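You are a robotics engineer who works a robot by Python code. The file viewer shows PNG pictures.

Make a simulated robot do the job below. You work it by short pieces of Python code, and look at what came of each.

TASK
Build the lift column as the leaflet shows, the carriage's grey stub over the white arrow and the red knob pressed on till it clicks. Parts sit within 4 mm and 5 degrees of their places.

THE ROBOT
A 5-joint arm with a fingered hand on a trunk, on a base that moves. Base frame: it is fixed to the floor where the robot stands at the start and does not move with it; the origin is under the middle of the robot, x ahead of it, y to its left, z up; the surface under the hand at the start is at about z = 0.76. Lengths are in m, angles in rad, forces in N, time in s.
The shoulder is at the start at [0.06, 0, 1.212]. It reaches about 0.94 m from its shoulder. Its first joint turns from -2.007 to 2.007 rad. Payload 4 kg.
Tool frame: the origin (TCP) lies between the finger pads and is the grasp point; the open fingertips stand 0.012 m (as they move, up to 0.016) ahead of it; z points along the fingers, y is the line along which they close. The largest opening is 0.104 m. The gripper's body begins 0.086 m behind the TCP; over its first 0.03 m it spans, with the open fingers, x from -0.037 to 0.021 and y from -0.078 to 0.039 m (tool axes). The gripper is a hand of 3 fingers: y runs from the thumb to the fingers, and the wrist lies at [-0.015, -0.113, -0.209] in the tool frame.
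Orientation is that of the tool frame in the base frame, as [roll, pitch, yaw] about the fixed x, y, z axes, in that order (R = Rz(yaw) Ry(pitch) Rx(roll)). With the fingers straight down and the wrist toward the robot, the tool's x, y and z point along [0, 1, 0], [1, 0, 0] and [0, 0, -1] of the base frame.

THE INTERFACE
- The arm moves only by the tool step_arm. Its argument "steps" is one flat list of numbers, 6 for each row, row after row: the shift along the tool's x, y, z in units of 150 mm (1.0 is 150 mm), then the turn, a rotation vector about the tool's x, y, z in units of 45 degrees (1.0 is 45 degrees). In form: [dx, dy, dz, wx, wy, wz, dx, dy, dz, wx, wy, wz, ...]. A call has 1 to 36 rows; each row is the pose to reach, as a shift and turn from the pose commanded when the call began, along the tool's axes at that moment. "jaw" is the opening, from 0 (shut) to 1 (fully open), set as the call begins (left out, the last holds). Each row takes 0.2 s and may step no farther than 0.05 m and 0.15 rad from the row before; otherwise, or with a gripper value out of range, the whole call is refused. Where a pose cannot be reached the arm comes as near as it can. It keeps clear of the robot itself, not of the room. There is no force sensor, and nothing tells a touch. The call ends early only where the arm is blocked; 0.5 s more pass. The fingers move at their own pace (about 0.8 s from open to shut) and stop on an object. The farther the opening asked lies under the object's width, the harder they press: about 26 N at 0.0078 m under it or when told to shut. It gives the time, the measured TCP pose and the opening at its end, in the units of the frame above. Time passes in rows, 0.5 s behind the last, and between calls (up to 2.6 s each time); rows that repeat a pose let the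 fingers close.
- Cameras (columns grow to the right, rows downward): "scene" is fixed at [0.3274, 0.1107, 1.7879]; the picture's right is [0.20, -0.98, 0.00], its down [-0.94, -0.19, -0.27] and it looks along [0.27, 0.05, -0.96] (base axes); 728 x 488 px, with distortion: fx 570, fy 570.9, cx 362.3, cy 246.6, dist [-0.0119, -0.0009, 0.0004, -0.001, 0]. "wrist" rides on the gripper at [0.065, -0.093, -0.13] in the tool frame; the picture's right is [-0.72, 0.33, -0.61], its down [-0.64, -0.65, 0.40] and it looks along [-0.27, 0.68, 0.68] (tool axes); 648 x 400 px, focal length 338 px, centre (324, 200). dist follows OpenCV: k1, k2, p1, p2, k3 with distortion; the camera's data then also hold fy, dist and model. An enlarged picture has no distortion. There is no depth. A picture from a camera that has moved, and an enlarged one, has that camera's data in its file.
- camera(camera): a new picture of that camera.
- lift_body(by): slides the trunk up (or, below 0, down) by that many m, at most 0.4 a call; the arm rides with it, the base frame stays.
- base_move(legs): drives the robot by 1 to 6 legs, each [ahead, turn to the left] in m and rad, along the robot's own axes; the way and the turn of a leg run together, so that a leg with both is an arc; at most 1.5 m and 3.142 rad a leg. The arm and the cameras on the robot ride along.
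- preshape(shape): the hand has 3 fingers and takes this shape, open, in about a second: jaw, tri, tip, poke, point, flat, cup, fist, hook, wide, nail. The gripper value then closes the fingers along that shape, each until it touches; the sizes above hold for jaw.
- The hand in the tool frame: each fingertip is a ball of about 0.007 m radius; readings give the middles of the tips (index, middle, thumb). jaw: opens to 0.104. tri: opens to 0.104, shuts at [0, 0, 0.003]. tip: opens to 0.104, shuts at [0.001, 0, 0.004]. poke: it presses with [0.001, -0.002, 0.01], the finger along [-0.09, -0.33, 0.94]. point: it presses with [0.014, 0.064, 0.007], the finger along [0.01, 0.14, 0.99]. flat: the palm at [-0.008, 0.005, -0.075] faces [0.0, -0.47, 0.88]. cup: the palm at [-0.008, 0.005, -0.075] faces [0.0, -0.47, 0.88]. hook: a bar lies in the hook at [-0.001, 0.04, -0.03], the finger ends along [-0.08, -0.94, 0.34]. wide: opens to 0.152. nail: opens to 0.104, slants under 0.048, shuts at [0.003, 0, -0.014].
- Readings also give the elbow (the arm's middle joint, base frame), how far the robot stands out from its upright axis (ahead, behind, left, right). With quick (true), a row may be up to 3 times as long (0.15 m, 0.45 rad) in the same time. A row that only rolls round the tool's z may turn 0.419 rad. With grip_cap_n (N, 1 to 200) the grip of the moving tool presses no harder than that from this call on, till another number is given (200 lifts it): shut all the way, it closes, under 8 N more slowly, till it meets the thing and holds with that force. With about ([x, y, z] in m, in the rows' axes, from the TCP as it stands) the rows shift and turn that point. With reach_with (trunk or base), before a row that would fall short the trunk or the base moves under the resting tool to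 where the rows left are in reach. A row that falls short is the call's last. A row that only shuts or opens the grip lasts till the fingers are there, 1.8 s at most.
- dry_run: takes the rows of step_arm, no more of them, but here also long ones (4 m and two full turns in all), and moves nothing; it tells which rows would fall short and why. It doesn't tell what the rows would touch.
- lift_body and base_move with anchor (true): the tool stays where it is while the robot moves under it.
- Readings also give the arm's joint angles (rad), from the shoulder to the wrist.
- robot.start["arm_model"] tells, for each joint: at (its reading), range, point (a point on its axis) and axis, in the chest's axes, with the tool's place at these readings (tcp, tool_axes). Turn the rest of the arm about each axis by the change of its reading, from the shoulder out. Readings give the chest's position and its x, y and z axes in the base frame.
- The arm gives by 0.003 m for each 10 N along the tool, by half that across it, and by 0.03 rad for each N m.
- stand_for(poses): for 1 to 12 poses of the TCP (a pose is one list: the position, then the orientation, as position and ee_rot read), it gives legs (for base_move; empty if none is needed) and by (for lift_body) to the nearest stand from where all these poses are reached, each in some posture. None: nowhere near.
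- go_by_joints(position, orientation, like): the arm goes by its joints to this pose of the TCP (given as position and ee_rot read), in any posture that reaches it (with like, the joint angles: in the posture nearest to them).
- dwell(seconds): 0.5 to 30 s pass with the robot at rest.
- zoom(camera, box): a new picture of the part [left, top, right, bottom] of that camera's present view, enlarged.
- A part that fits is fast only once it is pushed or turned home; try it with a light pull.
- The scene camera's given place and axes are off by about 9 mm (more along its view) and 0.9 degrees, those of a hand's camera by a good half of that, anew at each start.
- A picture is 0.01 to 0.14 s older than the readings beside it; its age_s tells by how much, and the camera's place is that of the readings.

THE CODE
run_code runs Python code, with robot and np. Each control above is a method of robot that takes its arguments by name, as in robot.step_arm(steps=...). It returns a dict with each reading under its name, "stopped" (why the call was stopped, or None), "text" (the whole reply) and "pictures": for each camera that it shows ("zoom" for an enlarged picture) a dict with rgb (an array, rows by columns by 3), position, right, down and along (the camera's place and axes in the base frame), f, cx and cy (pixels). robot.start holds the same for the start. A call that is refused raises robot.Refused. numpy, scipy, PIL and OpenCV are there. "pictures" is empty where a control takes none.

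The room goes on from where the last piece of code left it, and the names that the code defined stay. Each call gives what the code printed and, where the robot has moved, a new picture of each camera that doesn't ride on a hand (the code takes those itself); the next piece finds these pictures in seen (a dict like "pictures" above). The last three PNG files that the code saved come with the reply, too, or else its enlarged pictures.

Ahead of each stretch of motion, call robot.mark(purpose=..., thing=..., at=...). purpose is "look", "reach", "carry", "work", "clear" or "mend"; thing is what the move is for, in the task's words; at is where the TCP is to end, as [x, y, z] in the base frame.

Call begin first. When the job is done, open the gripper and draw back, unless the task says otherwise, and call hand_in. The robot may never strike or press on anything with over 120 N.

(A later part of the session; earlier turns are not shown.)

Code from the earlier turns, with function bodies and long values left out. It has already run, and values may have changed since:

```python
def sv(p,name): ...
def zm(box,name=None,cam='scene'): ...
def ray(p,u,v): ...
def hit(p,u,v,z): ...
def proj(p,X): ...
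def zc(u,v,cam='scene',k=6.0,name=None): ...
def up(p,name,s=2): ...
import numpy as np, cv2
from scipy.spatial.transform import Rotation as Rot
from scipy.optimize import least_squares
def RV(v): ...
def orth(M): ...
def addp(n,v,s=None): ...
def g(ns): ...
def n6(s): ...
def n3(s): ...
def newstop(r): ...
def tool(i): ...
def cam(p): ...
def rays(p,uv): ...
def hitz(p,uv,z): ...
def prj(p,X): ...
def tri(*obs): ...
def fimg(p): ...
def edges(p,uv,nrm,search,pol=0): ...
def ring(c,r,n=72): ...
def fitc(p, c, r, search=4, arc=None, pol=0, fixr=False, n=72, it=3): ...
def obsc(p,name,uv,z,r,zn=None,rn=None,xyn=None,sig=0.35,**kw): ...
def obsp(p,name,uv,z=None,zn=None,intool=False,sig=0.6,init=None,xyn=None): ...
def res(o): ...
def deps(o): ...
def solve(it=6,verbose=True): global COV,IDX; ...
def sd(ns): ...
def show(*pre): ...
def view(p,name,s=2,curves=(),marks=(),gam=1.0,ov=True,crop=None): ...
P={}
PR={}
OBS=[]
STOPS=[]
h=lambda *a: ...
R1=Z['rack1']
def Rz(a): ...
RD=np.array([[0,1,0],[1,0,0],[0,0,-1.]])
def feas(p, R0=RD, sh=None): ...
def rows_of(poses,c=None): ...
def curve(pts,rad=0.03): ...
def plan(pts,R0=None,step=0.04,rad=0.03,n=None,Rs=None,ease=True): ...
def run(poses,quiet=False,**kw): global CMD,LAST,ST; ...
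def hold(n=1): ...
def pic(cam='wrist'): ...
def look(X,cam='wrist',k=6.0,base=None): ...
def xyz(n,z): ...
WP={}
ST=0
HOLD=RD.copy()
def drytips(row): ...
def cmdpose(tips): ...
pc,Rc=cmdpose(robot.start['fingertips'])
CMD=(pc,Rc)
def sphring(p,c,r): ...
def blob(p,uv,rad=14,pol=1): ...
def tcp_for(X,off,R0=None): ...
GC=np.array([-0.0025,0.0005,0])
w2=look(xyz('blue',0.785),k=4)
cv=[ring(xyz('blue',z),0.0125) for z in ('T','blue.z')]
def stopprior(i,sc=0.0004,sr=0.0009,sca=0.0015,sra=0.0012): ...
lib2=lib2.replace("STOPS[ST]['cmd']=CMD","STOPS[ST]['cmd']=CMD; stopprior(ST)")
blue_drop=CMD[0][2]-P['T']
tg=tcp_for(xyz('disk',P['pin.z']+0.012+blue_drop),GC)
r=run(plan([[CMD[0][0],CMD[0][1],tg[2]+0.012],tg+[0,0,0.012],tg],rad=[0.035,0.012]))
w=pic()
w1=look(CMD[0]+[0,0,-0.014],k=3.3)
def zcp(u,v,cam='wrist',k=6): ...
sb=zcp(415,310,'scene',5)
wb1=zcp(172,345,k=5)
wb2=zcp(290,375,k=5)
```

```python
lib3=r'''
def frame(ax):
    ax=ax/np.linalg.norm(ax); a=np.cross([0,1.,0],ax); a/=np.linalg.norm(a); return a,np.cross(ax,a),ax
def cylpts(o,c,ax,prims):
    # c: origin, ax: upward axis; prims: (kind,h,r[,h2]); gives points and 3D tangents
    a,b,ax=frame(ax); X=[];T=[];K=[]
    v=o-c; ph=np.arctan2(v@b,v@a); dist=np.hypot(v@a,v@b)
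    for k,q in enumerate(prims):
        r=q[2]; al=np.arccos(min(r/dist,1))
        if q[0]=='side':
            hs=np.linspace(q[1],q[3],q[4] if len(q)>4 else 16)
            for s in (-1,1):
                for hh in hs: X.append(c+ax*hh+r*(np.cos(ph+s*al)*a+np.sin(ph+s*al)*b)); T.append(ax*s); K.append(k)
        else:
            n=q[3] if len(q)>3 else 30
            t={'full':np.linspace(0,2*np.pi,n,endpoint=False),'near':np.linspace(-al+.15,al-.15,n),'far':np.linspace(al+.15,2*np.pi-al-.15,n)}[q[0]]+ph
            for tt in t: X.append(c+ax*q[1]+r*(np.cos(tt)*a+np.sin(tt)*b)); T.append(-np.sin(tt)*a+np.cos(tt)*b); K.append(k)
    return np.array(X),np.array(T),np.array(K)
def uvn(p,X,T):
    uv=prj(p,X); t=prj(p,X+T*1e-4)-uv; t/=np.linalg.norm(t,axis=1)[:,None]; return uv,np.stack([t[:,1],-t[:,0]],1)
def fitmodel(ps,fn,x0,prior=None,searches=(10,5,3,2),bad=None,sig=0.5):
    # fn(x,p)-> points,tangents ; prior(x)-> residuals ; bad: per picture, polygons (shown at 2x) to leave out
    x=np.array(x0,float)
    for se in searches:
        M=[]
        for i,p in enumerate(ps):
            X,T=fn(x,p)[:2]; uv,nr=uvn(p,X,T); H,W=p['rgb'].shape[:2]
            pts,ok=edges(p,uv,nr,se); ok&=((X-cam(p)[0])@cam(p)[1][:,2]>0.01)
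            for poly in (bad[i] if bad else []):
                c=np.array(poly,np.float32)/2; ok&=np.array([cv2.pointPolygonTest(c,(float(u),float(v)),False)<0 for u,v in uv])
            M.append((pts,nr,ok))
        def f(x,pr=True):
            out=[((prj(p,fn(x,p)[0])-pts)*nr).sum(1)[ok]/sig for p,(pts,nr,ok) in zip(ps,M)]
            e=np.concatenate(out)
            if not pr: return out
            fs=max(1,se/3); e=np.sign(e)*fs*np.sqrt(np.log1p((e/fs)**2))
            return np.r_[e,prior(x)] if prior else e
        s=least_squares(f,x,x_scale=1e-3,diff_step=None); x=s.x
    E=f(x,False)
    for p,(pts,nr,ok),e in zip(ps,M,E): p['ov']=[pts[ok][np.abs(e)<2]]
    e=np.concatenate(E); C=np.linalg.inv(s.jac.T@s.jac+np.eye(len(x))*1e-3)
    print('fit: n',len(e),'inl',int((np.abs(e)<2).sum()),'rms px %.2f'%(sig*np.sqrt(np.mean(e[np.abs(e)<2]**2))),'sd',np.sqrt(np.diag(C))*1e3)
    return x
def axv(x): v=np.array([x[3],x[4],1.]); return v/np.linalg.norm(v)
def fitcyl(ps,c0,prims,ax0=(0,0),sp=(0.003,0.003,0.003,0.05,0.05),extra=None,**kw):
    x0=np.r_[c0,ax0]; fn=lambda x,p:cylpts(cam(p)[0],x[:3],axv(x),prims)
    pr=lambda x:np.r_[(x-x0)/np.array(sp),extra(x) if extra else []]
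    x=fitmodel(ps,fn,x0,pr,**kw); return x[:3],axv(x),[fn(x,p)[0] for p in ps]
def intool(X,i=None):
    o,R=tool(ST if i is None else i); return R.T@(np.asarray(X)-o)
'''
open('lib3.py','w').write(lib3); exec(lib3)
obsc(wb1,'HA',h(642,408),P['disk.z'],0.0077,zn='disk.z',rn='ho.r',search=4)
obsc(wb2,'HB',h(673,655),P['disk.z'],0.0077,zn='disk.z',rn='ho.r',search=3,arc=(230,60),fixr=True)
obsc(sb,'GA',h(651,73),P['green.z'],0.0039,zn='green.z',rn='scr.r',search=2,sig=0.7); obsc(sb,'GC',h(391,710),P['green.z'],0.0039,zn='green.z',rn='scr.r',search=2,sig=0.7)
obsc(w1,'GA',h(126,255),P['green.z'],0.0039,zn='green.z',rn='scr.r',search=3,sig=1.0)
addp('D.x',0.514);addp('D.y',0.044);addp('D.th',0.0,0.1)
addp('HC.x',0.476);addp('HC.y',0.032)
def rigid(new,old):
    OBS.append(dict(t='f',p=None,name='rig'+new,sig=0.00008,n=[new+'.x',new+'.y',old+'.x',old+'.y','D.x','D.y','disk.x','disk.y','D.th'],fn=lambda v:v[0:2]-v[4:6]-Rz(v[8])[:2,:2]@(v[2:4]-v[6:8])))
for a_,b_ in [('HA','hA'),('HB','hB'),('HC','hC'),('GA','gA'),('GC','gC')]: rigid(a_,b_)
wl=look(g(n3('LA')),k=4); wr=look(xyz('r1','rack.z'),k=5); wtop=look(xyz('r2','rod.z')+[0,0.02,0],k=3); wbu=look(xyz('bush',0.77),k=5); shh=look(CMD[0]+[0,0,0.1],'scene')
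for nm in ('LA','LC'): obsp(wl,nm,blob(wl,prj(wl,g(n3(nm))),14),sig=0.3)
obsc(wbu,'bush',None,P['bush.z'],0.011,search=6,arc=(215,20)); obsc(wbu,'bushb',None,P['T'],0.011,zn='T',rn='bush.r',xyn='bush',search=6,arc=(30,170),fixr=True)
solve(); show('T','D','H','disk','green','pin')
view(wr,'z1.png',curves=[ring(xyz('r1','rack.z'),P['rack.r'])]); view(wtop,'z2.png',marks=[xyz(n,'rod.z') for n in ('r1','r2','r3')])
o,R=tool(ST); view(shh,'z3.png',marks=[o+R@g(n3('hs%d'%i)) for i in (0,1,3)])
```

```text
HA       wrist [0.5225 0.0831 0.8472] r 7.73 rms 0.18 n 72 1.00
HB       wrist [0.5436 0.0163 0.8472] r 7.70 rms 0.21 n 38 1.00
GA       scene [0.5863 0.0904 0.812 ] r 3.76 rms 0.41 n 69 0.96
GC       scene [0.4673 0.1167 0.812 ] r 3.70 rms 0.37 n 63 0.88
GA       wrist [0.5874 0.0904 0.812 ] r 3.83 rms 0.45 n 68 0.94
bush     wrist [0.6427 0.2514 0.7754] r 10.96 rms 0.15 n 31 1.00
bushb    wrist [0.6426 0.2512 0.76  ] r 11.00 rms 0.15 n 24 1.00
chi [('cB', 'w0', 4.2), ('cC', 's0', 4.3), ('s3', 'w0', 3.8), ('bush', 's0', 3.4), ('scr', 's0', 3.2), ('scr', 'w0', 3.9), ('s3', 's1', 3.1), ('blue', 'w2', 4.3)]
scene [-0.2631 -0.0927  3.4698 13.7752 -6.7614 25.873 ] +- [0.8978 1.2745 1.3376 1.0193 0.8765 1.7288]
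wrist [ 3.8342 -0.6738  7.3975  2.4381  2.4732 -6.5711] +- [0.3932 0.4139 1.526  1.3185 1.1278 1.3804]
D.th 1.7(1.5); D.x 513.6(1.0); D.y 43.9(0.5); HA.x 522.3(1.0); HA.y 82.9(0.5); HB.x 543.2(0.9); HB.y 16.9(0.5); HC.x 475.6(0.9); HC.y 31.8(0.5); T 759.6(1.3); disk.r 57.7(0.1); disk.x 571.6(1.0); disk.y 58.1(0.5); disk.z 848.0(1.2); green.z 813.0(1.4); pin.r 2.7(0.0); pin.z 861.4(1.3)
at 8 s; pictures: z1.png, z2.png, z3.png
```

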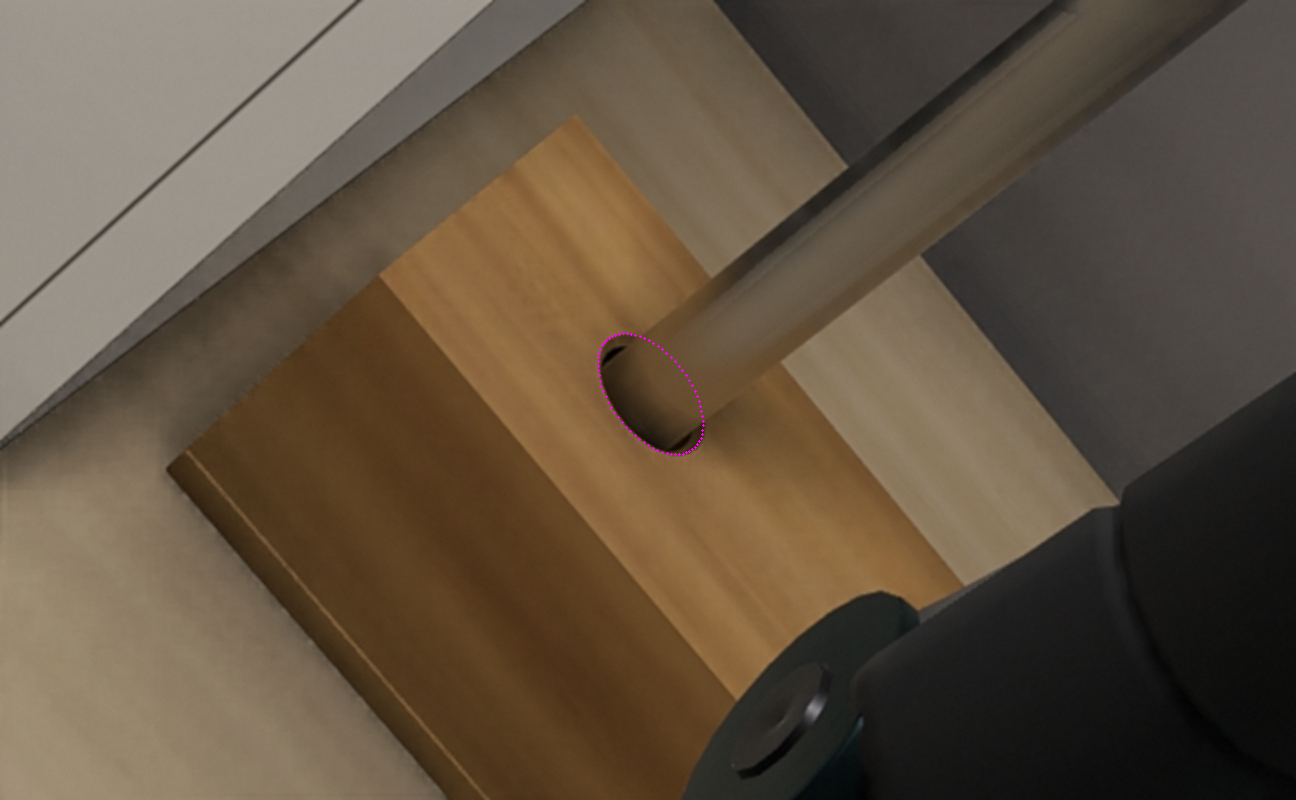

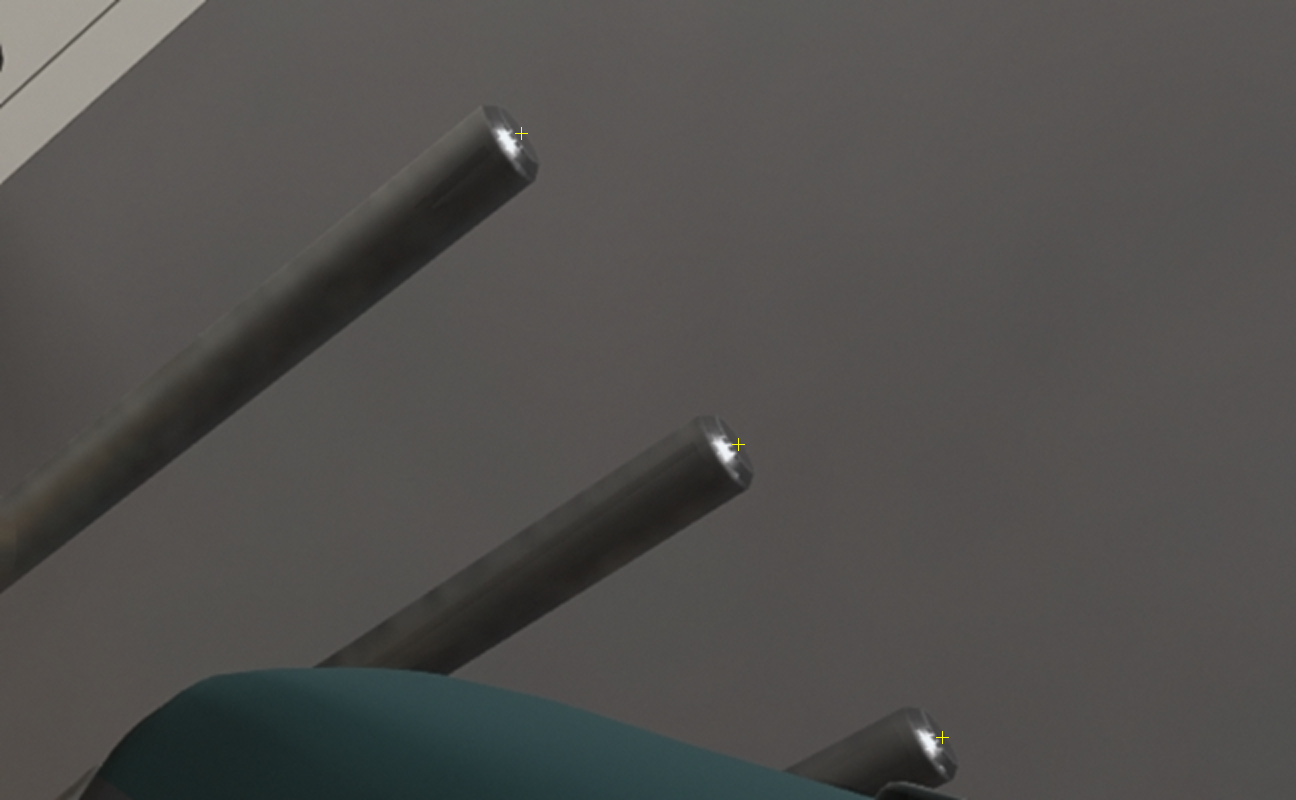

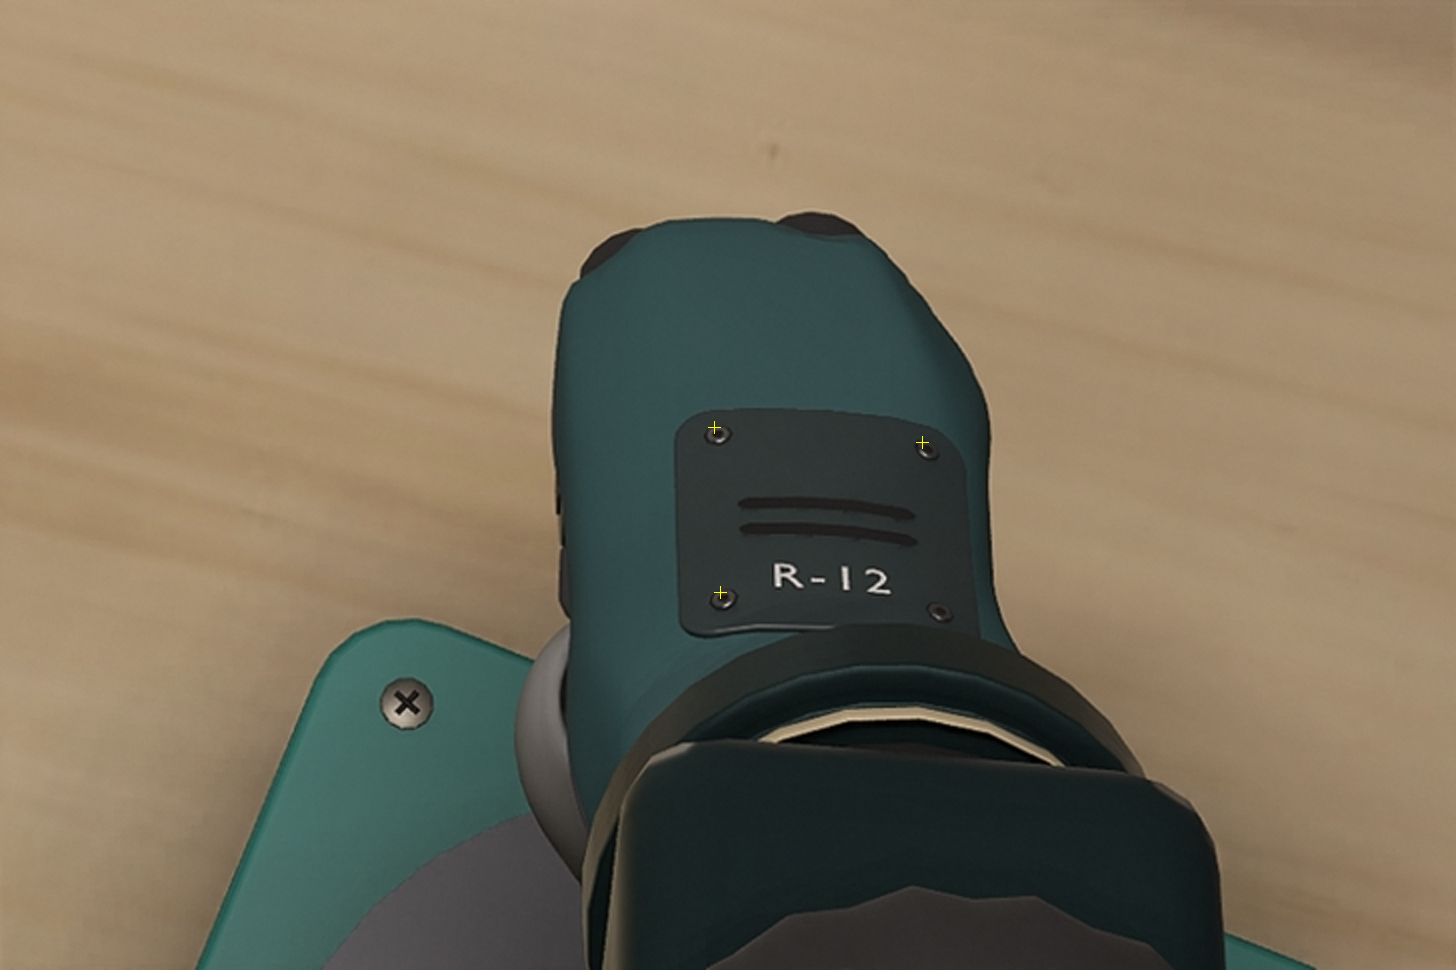

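```python
OBS[:]=[o for o in OBS if not (o['t']=='p' and o['name'] in('r1','r2','r3'))]
for nm,t,u in [('t1',h(491,76),h(517,138)),('t2',h(864,162),h(729,449)),('t3',h(1238,248),h(934,741))]:
    obsp(R1,nm,t,0.985,zn='rod.z',sig=1.0); obsp(wtop,nm,u,sig=1.2,zn='rod.z')
obsc(wr,'r1',None,P['rack.z'],0.0079,zn='rack.z',rn='rack.r',search=2,arc=(30,240),sig=0.7)
obsp(wr,'rkc',h(381,276),zn='rack.z',sig=1.5)
for i,u in [(0,h(926,450)),(1,h(718,434)),(3,h(723,598)),(2,h(939,611))]: obsp(shh,'hs%d'%i,u,intool=True,sig=0.7)
solve(); show('T','D','H','disk.z','green','pin','t1','t2','t3','r1','r2','r3','r4','rod','rack','screw')
for i in range(len(STOPS)): print(i,(tool(i)[0]-STOPS[i]['cmd'][0])*1e3,(tool(i)[0]-STOPS[i]['p'])*1e3,Rot.from_matrix(tool(i)[1]@STOPS[i]['cmd'][1].T).as_rotvec()*1e3)
o,R=tool(ST)
BLUE=[('full',0.036,0.01245,48),('near',0,0.01245,24),('side',0.002,0.01245,0.034,12),('full',0.036,0.0057,24)]
c,ax,cv=fitcyl([w1],o+R@[-0.002,-0.001,0.024],BLUE,bad=[[[(520,600),(560,430),(720,390),(1000,425),(1030,330),(1296,330),(1296,800),(520,800)]]],searches=(14,8,4,2))
print(intool(c)*1e3,ax); view(w1,'z1.png',curves=cv,gam=0.7)
```

```text
r1       wrist [0.7973 0.0657 0.8014] r 7.90 rms 0.25 n 44 0.96
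chi [('cB', 'w0', 4.1), ('cC', 's0', 4.3), ('s1', 's0', 3.2), ('s3', 'w0', 3.9), ('bush', 's0', 3.4), ('bush', 'w0', 3.0), ('scr', 's0', 3.3), ('scr', 'w0', 3.9), ('s3', 's1', 3.2), ('s3b', 's1', 3.0), ('blue', 'w2', 4.4)]
scene [-0.077   0.655   3.2564 14.2988 -7.0153 25.3135] +- [0.8913 1.2361 1.325  1.0012 0.8625 1.6924]
wrist [ 3.9096 -0.5868  7.0215  2.888   2.0954 -6.9197] +- [0.3915 0.4106 1.4944 1.2779 1.1146 1.3705]
D.th 1.4(1.4); D.x 513.4(0.9); D.y 43.9(0.5); HA.x 522.0(0.9); HA.y 82.9(0.5); HB.x 542.9(0.9); HB.y 16.8(0.5); HC.x 475.3(0.9); HC.y 31.8(0.5); T 759.9(1.2); disk.z 848.0(1.2); green.z 813.0(1.3); pin.r 2.7(0.0); pin.z 861.3(1.3); r1.x 796.8(1.0); r1.y 65.9(0.7); r2.x 792.4(1.0); r2.y 16.1(0.7); r3.x 788.2(1.0); r3.y -33.6(0.7); r4.r 6.0(0.3); r4.x 784.0(1.1); r4.y -83.5(0.7); rack.r 7.9(0.1); rack.z 801.8(1.2); rod.z 984.0(1.2); screw.z 975.0(2.4); t1.x 797.4(1.1); t1.y 65.8(0.7); t2.x 793.1(1.1); t2.y 15.9(0.7); t3.x 788.8(1.1); t3.y -33.7(0.7)
0 [-0.7593  0.2083 -0.2723] [ 0.2652  0.4744 -0.6307] [-0.0873  1.1773  0.0036]
1 [0.4388 0.0562 0.9642] [-0.1529  0.1606  0.6642] [-0.4983  0.8675  0.6697]
2 [ 0.8428 -0.1291  0.1697] [-1.2279 -0.2447 -0.2303] [-0.2157 -1.7586 -0.9561]
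3 [0.3251 0.0191 0.066 ] [-1.6456 -0.0966 -0.334 ] [ 0.0922 -0.3494 -0.9617]
4 [-0.2983 -0.2829 -0.6664] [-0.0172  0.3542 -0.7689] [ 0.4145 -3.0003 -0.0702]
fit: n 80 inl 71 rms px 0.34 sd [0.0901 0.0448 0.1338 1.7772 1.0978]
[-2.2852  1.098  22.7108] [ 0.0196 -0.0002  0.9998]
at 8 s; pictures: z1.png
```

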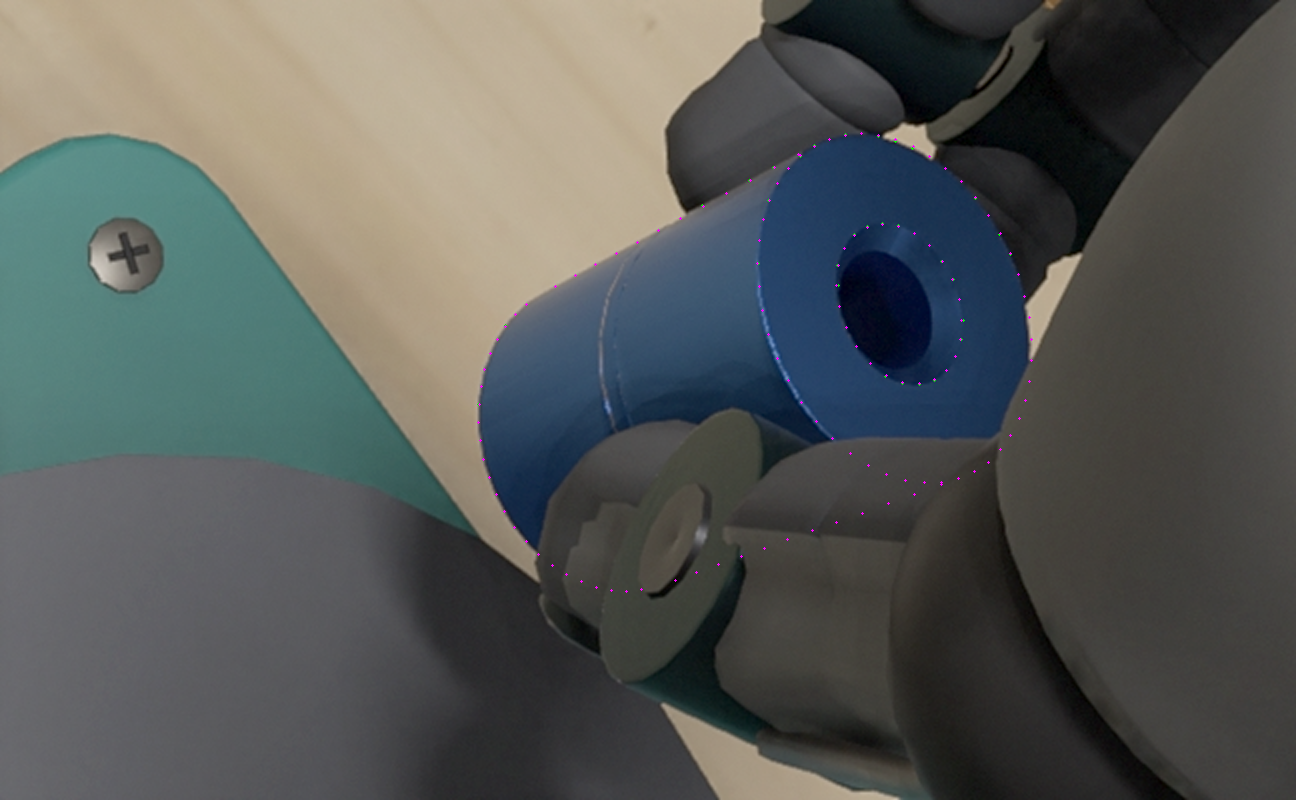

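```python
def R0_for(up_t,Rb=None):
    Rb=RD if Rb is None else Rb; u=Rb@up_t; u=u/np.linalg.norm(u); v=np.cross(u,[0,0,1.]); s=np.linalg.norm(v)
    return RV(v/max(s,1e-12)*np.arcsin(s))@Rb
def sethold(c,ax,Rb=None):
    global HOLD,OFF
    o,R=tool(ST); OFF=R.T@(c-o); HOLD=R0_for(R.T@ax,Rb); print('OFF',OFF*1e3,'up in tool',R.T@ax)
sethold(c,ax)
tg=tcp_for(xyz('D',P['pin.z']+0.004),OFF)
robot.mark(purpose='carry',thing='blue coupler',at=[float(x) for x in tg-[0,0,0.0175]])
r=run(plan([tg+[0,0,0.008],tg],rad=0.01,step=0.03))
w1=look(CMD[0]+[0,0,-0.016],k=3.3); wa=look(xyz('HA','disk.z'),k=5); wb=look(xyz('HB','disk.z'),k=5); wc=look(xyz('HC','disk.z'),k=5)
o,R=tool(ST); c,ax,cv=fitcyl([w1],o+R@OFF,BLUE,searches=(8,4,2))
view(w1,'z1.png',gam=0.7,curves=cv+[ring(xyz('D','disk.z'),0.004),ring(xyz('D','pin.z'),0.0027)]); print(c,ax,xyz('D','pin.z'))
up(pic(),'w.png')
```

```text
OFF [-2.2852  1.098  22.7108] up in tool [-0.0018  0.0225 -0.9997]
st 5 t 9.8 pos [0.5129 0.0462 0.8871] err mm [ 1.2737  0.1004 -0.9095] rot mrad [-0.6183  5.8628  0.2327] w 0.0168 stopped None
fit: n 96 inl 77 rms px 0.41 sd [0.0898 0.0455 0.1191 1.347  1.0951]
[0.5124 0.0434 0.8659] [0.0014 0.0032 1.    ] [0.5134 0.0439 0.8613]
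at 10 s; pictures: scene, z1.png, w.png
```

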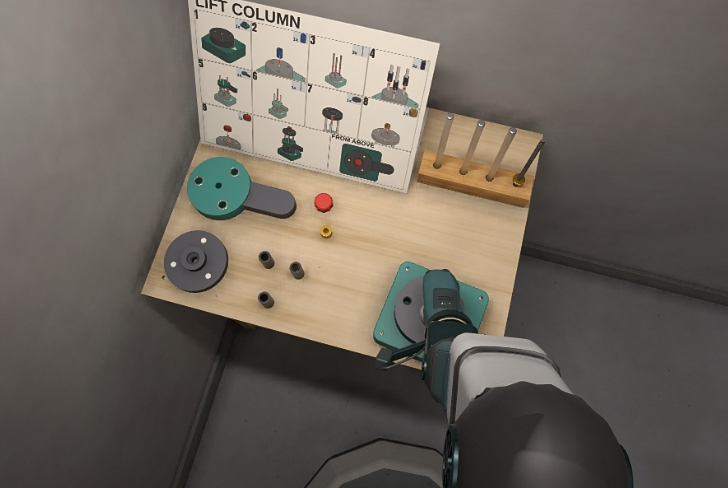

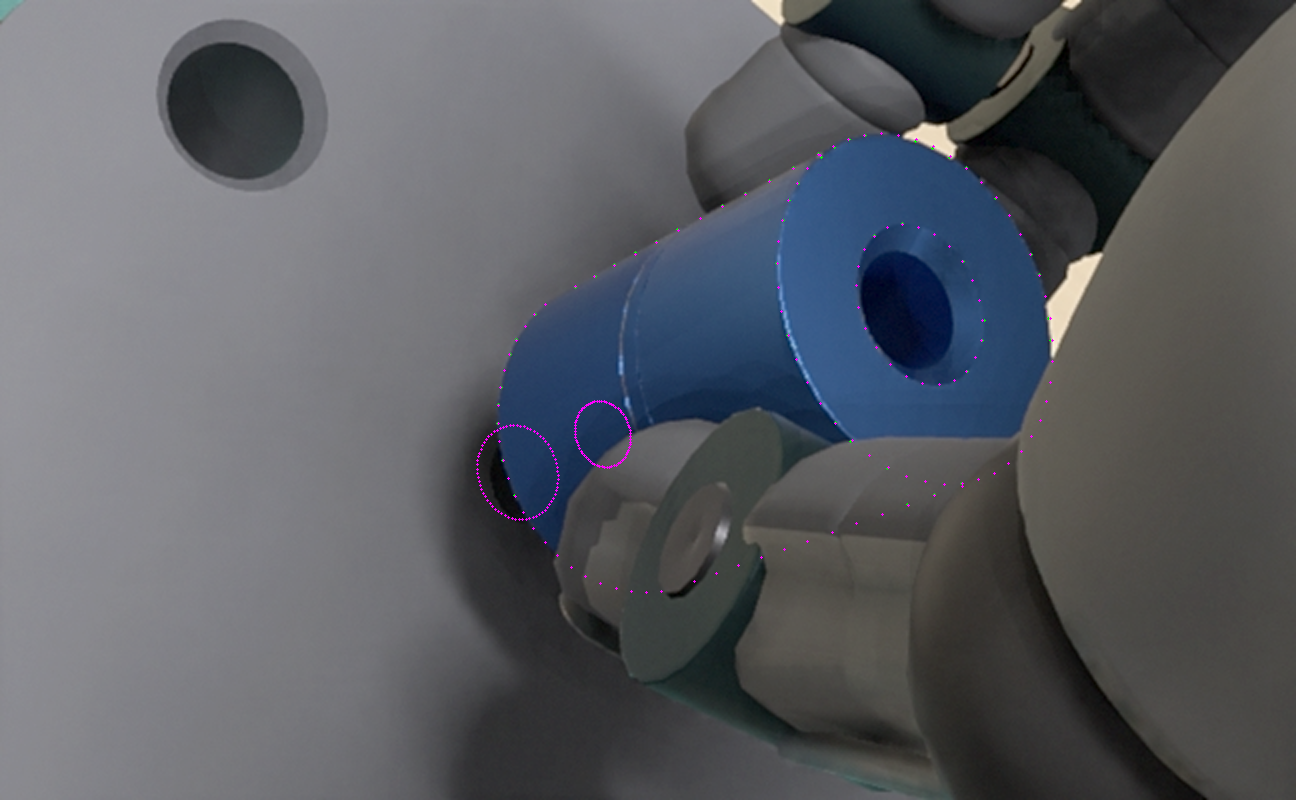

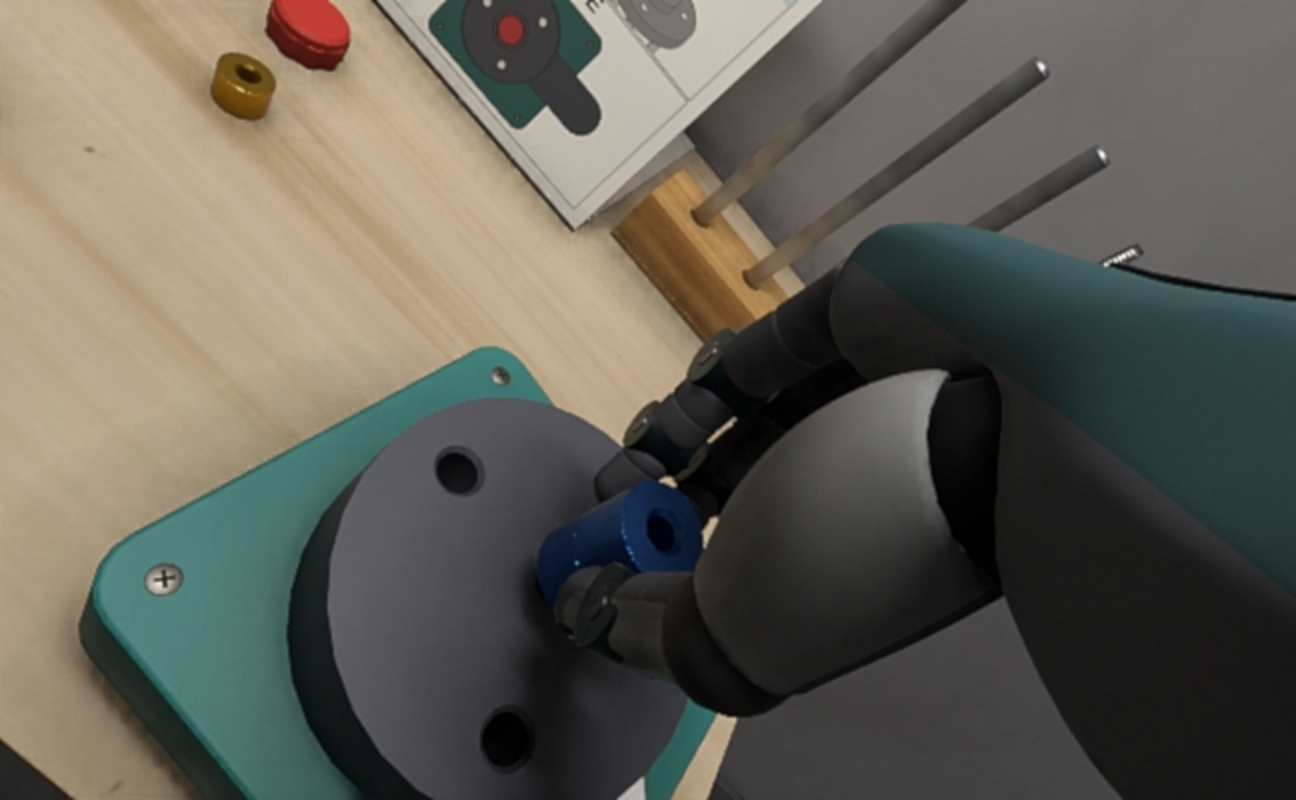

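```python
def stopprior(i,sc=0.0009,sr=0.0007,sca=0.004,sra=0.0009):
    s=STOPS[i]; dp=s['cmd'][0]-s['p']; dr=Rot.from_matrix(s['cmd'][1]@s['R'].T).as_rotvec()
    for k,n in enumerate(n6('st%d'%i)):
        a,b,d=(sc,sr,dp[k]) if k<3 else (sca,sra,dr[k-3]); w=1/a**2+1/b**2
        PR[n]=(d/a**2/w,w**-.5); P[n]=PR[n][0]
for i in range(len(STOPS)): stopprior(i)
solve(verbose=False)
obsc(wa,'HA',None,P['disk.z'],0.0077,zn='disk.z',rn='ho.r',search=4,fixr=True) if False else None
def hole(p,nm,**kw):
    # the dark bore first (strong edge), then the chamfer's outer edge
    c,r_,pts,e,fr=fitc(p,xyz(nm,P['disk.z']-0.0015),0.00615,search=12,fixr=True,pol=1,**kw)
    return obsc(p,nm,prj(p,c+[0,0,0.0015]),P['disk.z'],0.0077,zn='disk.z',rn='ho.r',search=2,fixr=True,**kw)
hole(wa,'HA'); hole(wc,'HC')
wg=look(xyz('GC','green.z'),k=6); obsc(wg,'GC',None,P['green.z'],0.0039,zn='green.z',rn='scr.r',search=8,sig=1.0,fixr=True)
wl=look(g(n3('LC')),k=4); obsp(wl,'LC',blob(wl,prj(wl,g(n3('LC'))),12),sig=0.3)
wr=look(xyz('r1','rack.z'),k=5); obsc(wr,'r1',None,P['rack.z'],0.0079,zn='rack.z',rn='rack.r',search=4,arc=(30,240),sig=0.7,fixr=True)
solve(); show('T','D','H','disk.z')
def sterr(ii=None):
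    for i in (range(len(STOPS)) if ii is None else ii): print(i,'vs cmd',(tool(i)[0]-STOPS[i]['cmd'][0])*1e3,'vs read',(tool(i)[0]-STOPS[i]['p'])*1e3,'rot vs cmd',Rot.from_matrix(tool(i)[1]@STOPS[i]['cmd'][1].T).as_rotvec()*1e3,'vs read',g(n6('st%d'%i))[3:]*1e3)
sterr()
o,R=tool(ST); c,ax,cv=fitcyl([w1],o+R@OFF,BLUE,searches=(8,4,2)); print(c,ax,xyz('D','pin.z'))
view(wa,'z1.png',gam=0.7);view(wc,'z2.png',gam=0.6); view(wr,'z3.png')
```

```text
HA       wrist [0.5217 0.0825 0.8489] r 7.70 rms 0.21 n 72 1.00
HC       wrist [0.4746 0.0309 0.8489] r 7.70 rms 0.31 n 72 1.00
GC       wrist [0.4661 0.1164 0.814 ] r 3.90 rms 0.71 n 68 0.94
r1       wrist [0.7981 0.0658 0.8032] r 7.90 rms 0.31 n 45 0.96
chi [('cB', 'w0', 4.2), ('cC', 's0', 4.3), ('s1', 's0', 3.2), ('s2', 's0', 3.0), ('s3', 'w0', 3.7), ('bush', 's0', 3.3), ('scr', 's0', 3.7), ('scr', 'w0', 3.4), ('s3', 's1', 3.2), ('blue', 'w2', 4.6)]
scene [-0.4397  2.0225  1.1848 15.2126 -6.8555 24.2911] +- [0.9816 1.2807 1.4568 1.0077 0.8909 1.8866]
wrist [ 3.9251 -0.5094  5.5687  3.7995  1.8955 -7.516 ] +- [0.394  0.4373 1.6095 1.3754 1.1166 1.4563]
D.th 2.1(1.2); D.x 512.6(1.1); D.y 43.8(0.5); HA.x 521.2(1.1); HA.y 82.8(0.5); HB.x 542.1(1.1); HB.y 16.8(0.5); HC.x 474.5(1.1); HC.y 31.7(0.5); T 761.3(1.3); disk.z 849.5(1.3)
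0 vs cmd [-1.057   0.3418  0.1459] vs read [-0.0325  0.6078 -0.2125] rot vs cmd [-0.3947  0.5679 -0.0822] vs read [ 0.7383  0.9352 -1.4941]
1 vs cmd [ 0.5554 -0.0493  1.4509] vs read [-0.0363  0.0551  1.1509] rot vs cmd [-0.4576  0.4117  0.7028] vs read [-0.6086  0.9848  0.6663]
2 vs cmd [ 1.1093 -0.25    0.506 ] vs read [-0.9615 -0.3657  0.106 ] rot vs cmd [-0.1035 -1.7203 -1.5022] vs read [-0.2556 -1.1471  0.0749]
3 vs cmd [1.2279 0.0721 0.2492] vs read [-0.7428 -0.0436 -0.1508] rot vs cmd [ 0.1439 -0.5454 -1.5012] vs read [-0.0073  0.0276  0.076 ]
4 vs cmd [-0.1727 -0.6942 -0.3391] vs read [ 0.1083 -0.057  -0.4416] rot vs cmd [ 0.62   -3.7558 -0.0113] vs read [-0.6948 -0.2658  0.6209]
5 vs cmd [ 1.2243  0.1559 -1.6097] vs read [-0.0494  0.0555 -0.7002] rot vs cmd [-0.2159  5.6246  0.5084] vs read [ 0.4032 -0.238   0.2746]
fit: n 96 inl 77 rms px 0.40 sd [0.0897 0.0451 0.1186 1.3158 1.0922]
[0.5124 0.0439 0.8654] [0.0034 0.0031 1.    ] [0.5126 0.0438 0.8627]
at 10 s; pictures: z1.png, z2.png, z3.png
```

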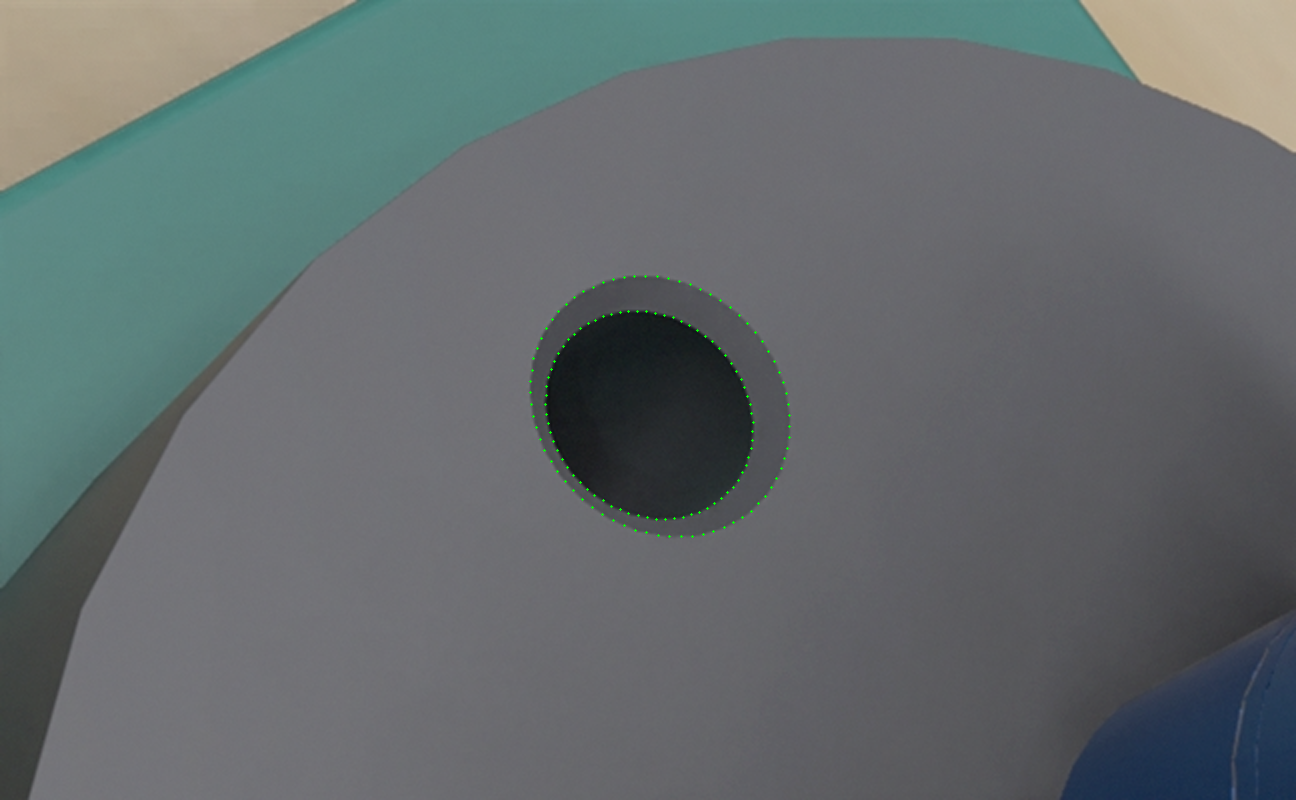

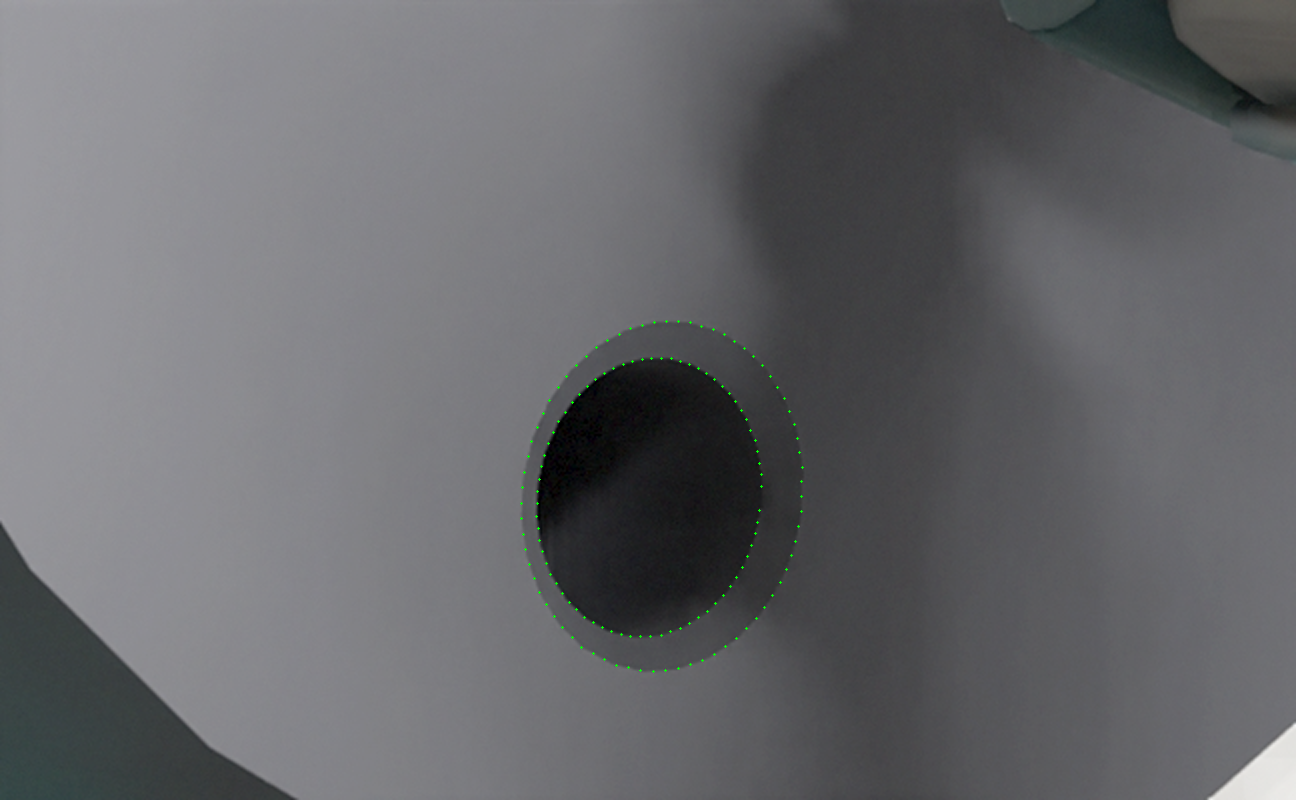

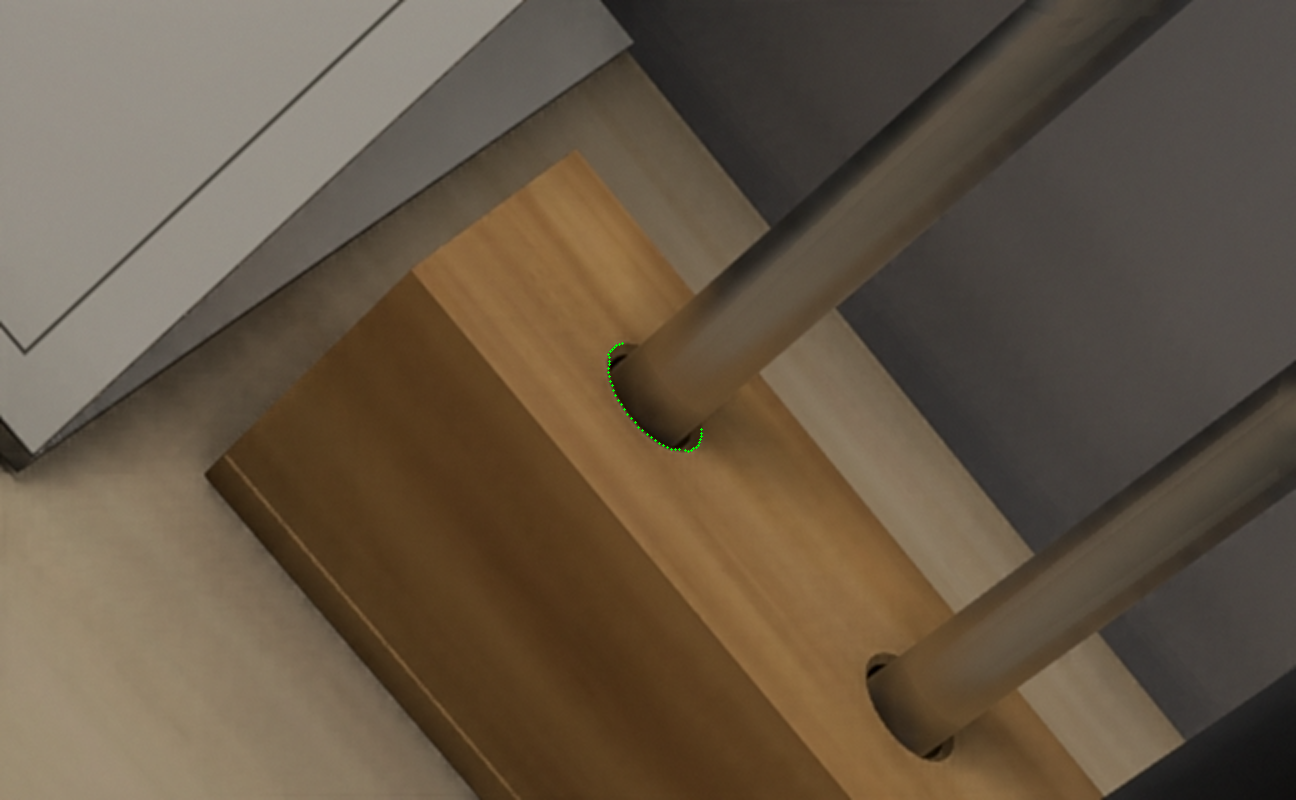

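```python
sethold(c,ax); HOLD=CMD[1].copy()
d=xyz('D','disk.z')-c
run(plan([CMD[0]+d+[0,0,-0.0005]],step=0.004,n=5))
w1=look(CMD[0]+[0,0,-0.016],k=3.3)
o,R=tool(ST); c,ax,cv=fitcyl([w1],o+R@OFF,BLUE,searches=(8,4,2)); print(c,ax,xyz('D','disk.z'),intool(c)*1e3)
view(w1,'z1.png',gam=0.7,curves=cv+[ring(xyz('HA','disk.z'),0.0077)])
```

```text
OFF [-2.2483 -0.9235 20.9458] up in tool [ 0.0012  0.0205 -0.9998]
st 6 t 11.1 pos [0.5121 0.0474 0.8711] err mm [ 0.3416  1.4078 -0.4449] rot mrad [ 4.0775 -3.8325 -1.5005] w 0.0174 stopped None
fit: n 98 inl 85 rms px 0.37 sd [0.0768 0.0416 0.1039 1.2998 0.9628]
[0.5122 0.044  0.8496] [-0.0089  0.0035  1.    ] [0.5126 0.0438 0.8495] [-2.941  -0.5187 21.6505]
at 11 s; pictures: scene, z1.png
```

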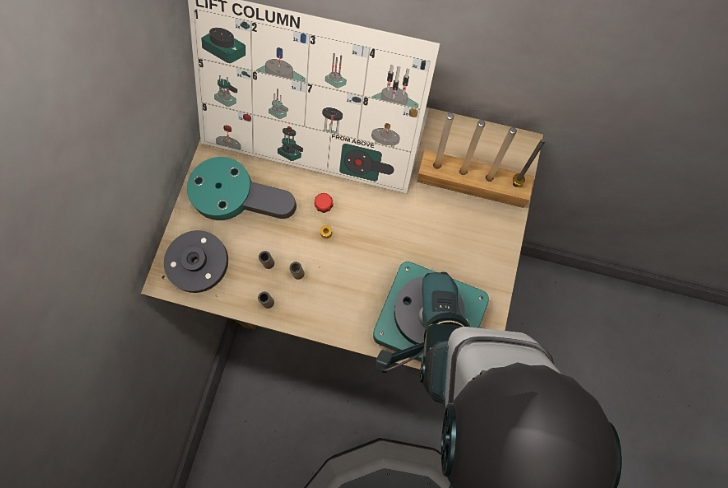

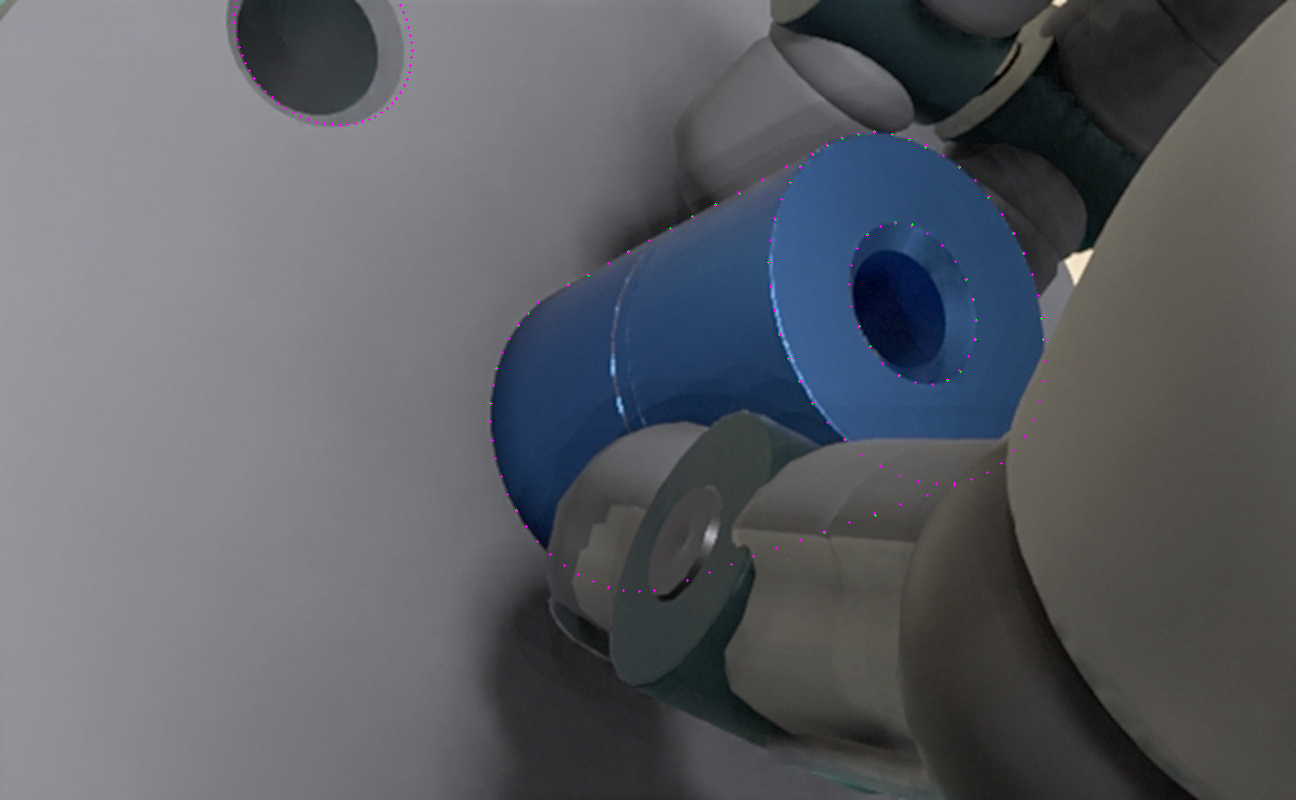

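```python
robot.mark(purpose='clear',thing='blue coupler',at=[float(x) for x in CMD[0]+[0,0,0.04]])
JAW=0.38
def depart(up_,to,via=(),rad=0.04,jaw=None,step=0.04,R0=None,pre=1):
    pts=[CMD[0]+[0,0,up_]]+list(via)+[to]
    return run(hold(pre)+plan(pts,rad=rad,step=step,R0=R0),**({} if jaw is None else {'jaw':jaw}))
run(hold(1),jaw=JAW,quiet=True)
HOLD=RD.copy(); GR=np.array([-0.0026,0.0015,0])
tg=tcp_for(xyz('t1',P['rod.z']-0.014),GR)
robot.mark(purpose='reach',thing='first rod',at=[float(x) for x in tg])
r=run(plan([CMD[0]+[0,0,0.06],tg+[-0.10,0,0.065],tg+[0,0,0.065],tg],rad=[0.03,0.05,0.03]))
w=pic(); up(w,'w.png')
ROD=[('side',-0.18,0.00595,-0.004,40),('full',0,0.0045,24)]
w1=look(xyz('t1',P['rod.z']-0.02),k=3.3); w2=look(xyz('r1','rack.z'),k=6)
view(w1,'z1.png',gam=0.7,curves=[cylpts(cam(w1)[0],xyz('t1','rod.z'),np.array([0,0,1.]),ROD)[0]]); view(w2,'z2.png',curves=[ring(xyz('r1','rack.z'),0.0079)])
```

```text
st 8 t 15.2 pos [0.7955 0.0693 0.9687] err mm [ 0.517   0.8384 -2.804 ] rot mrad [ 1.0402 -0.5189 -0.2183] w 0.0405 stopped None
at 15 s; pictures: scene, w.png, z1.png, z2.png
```

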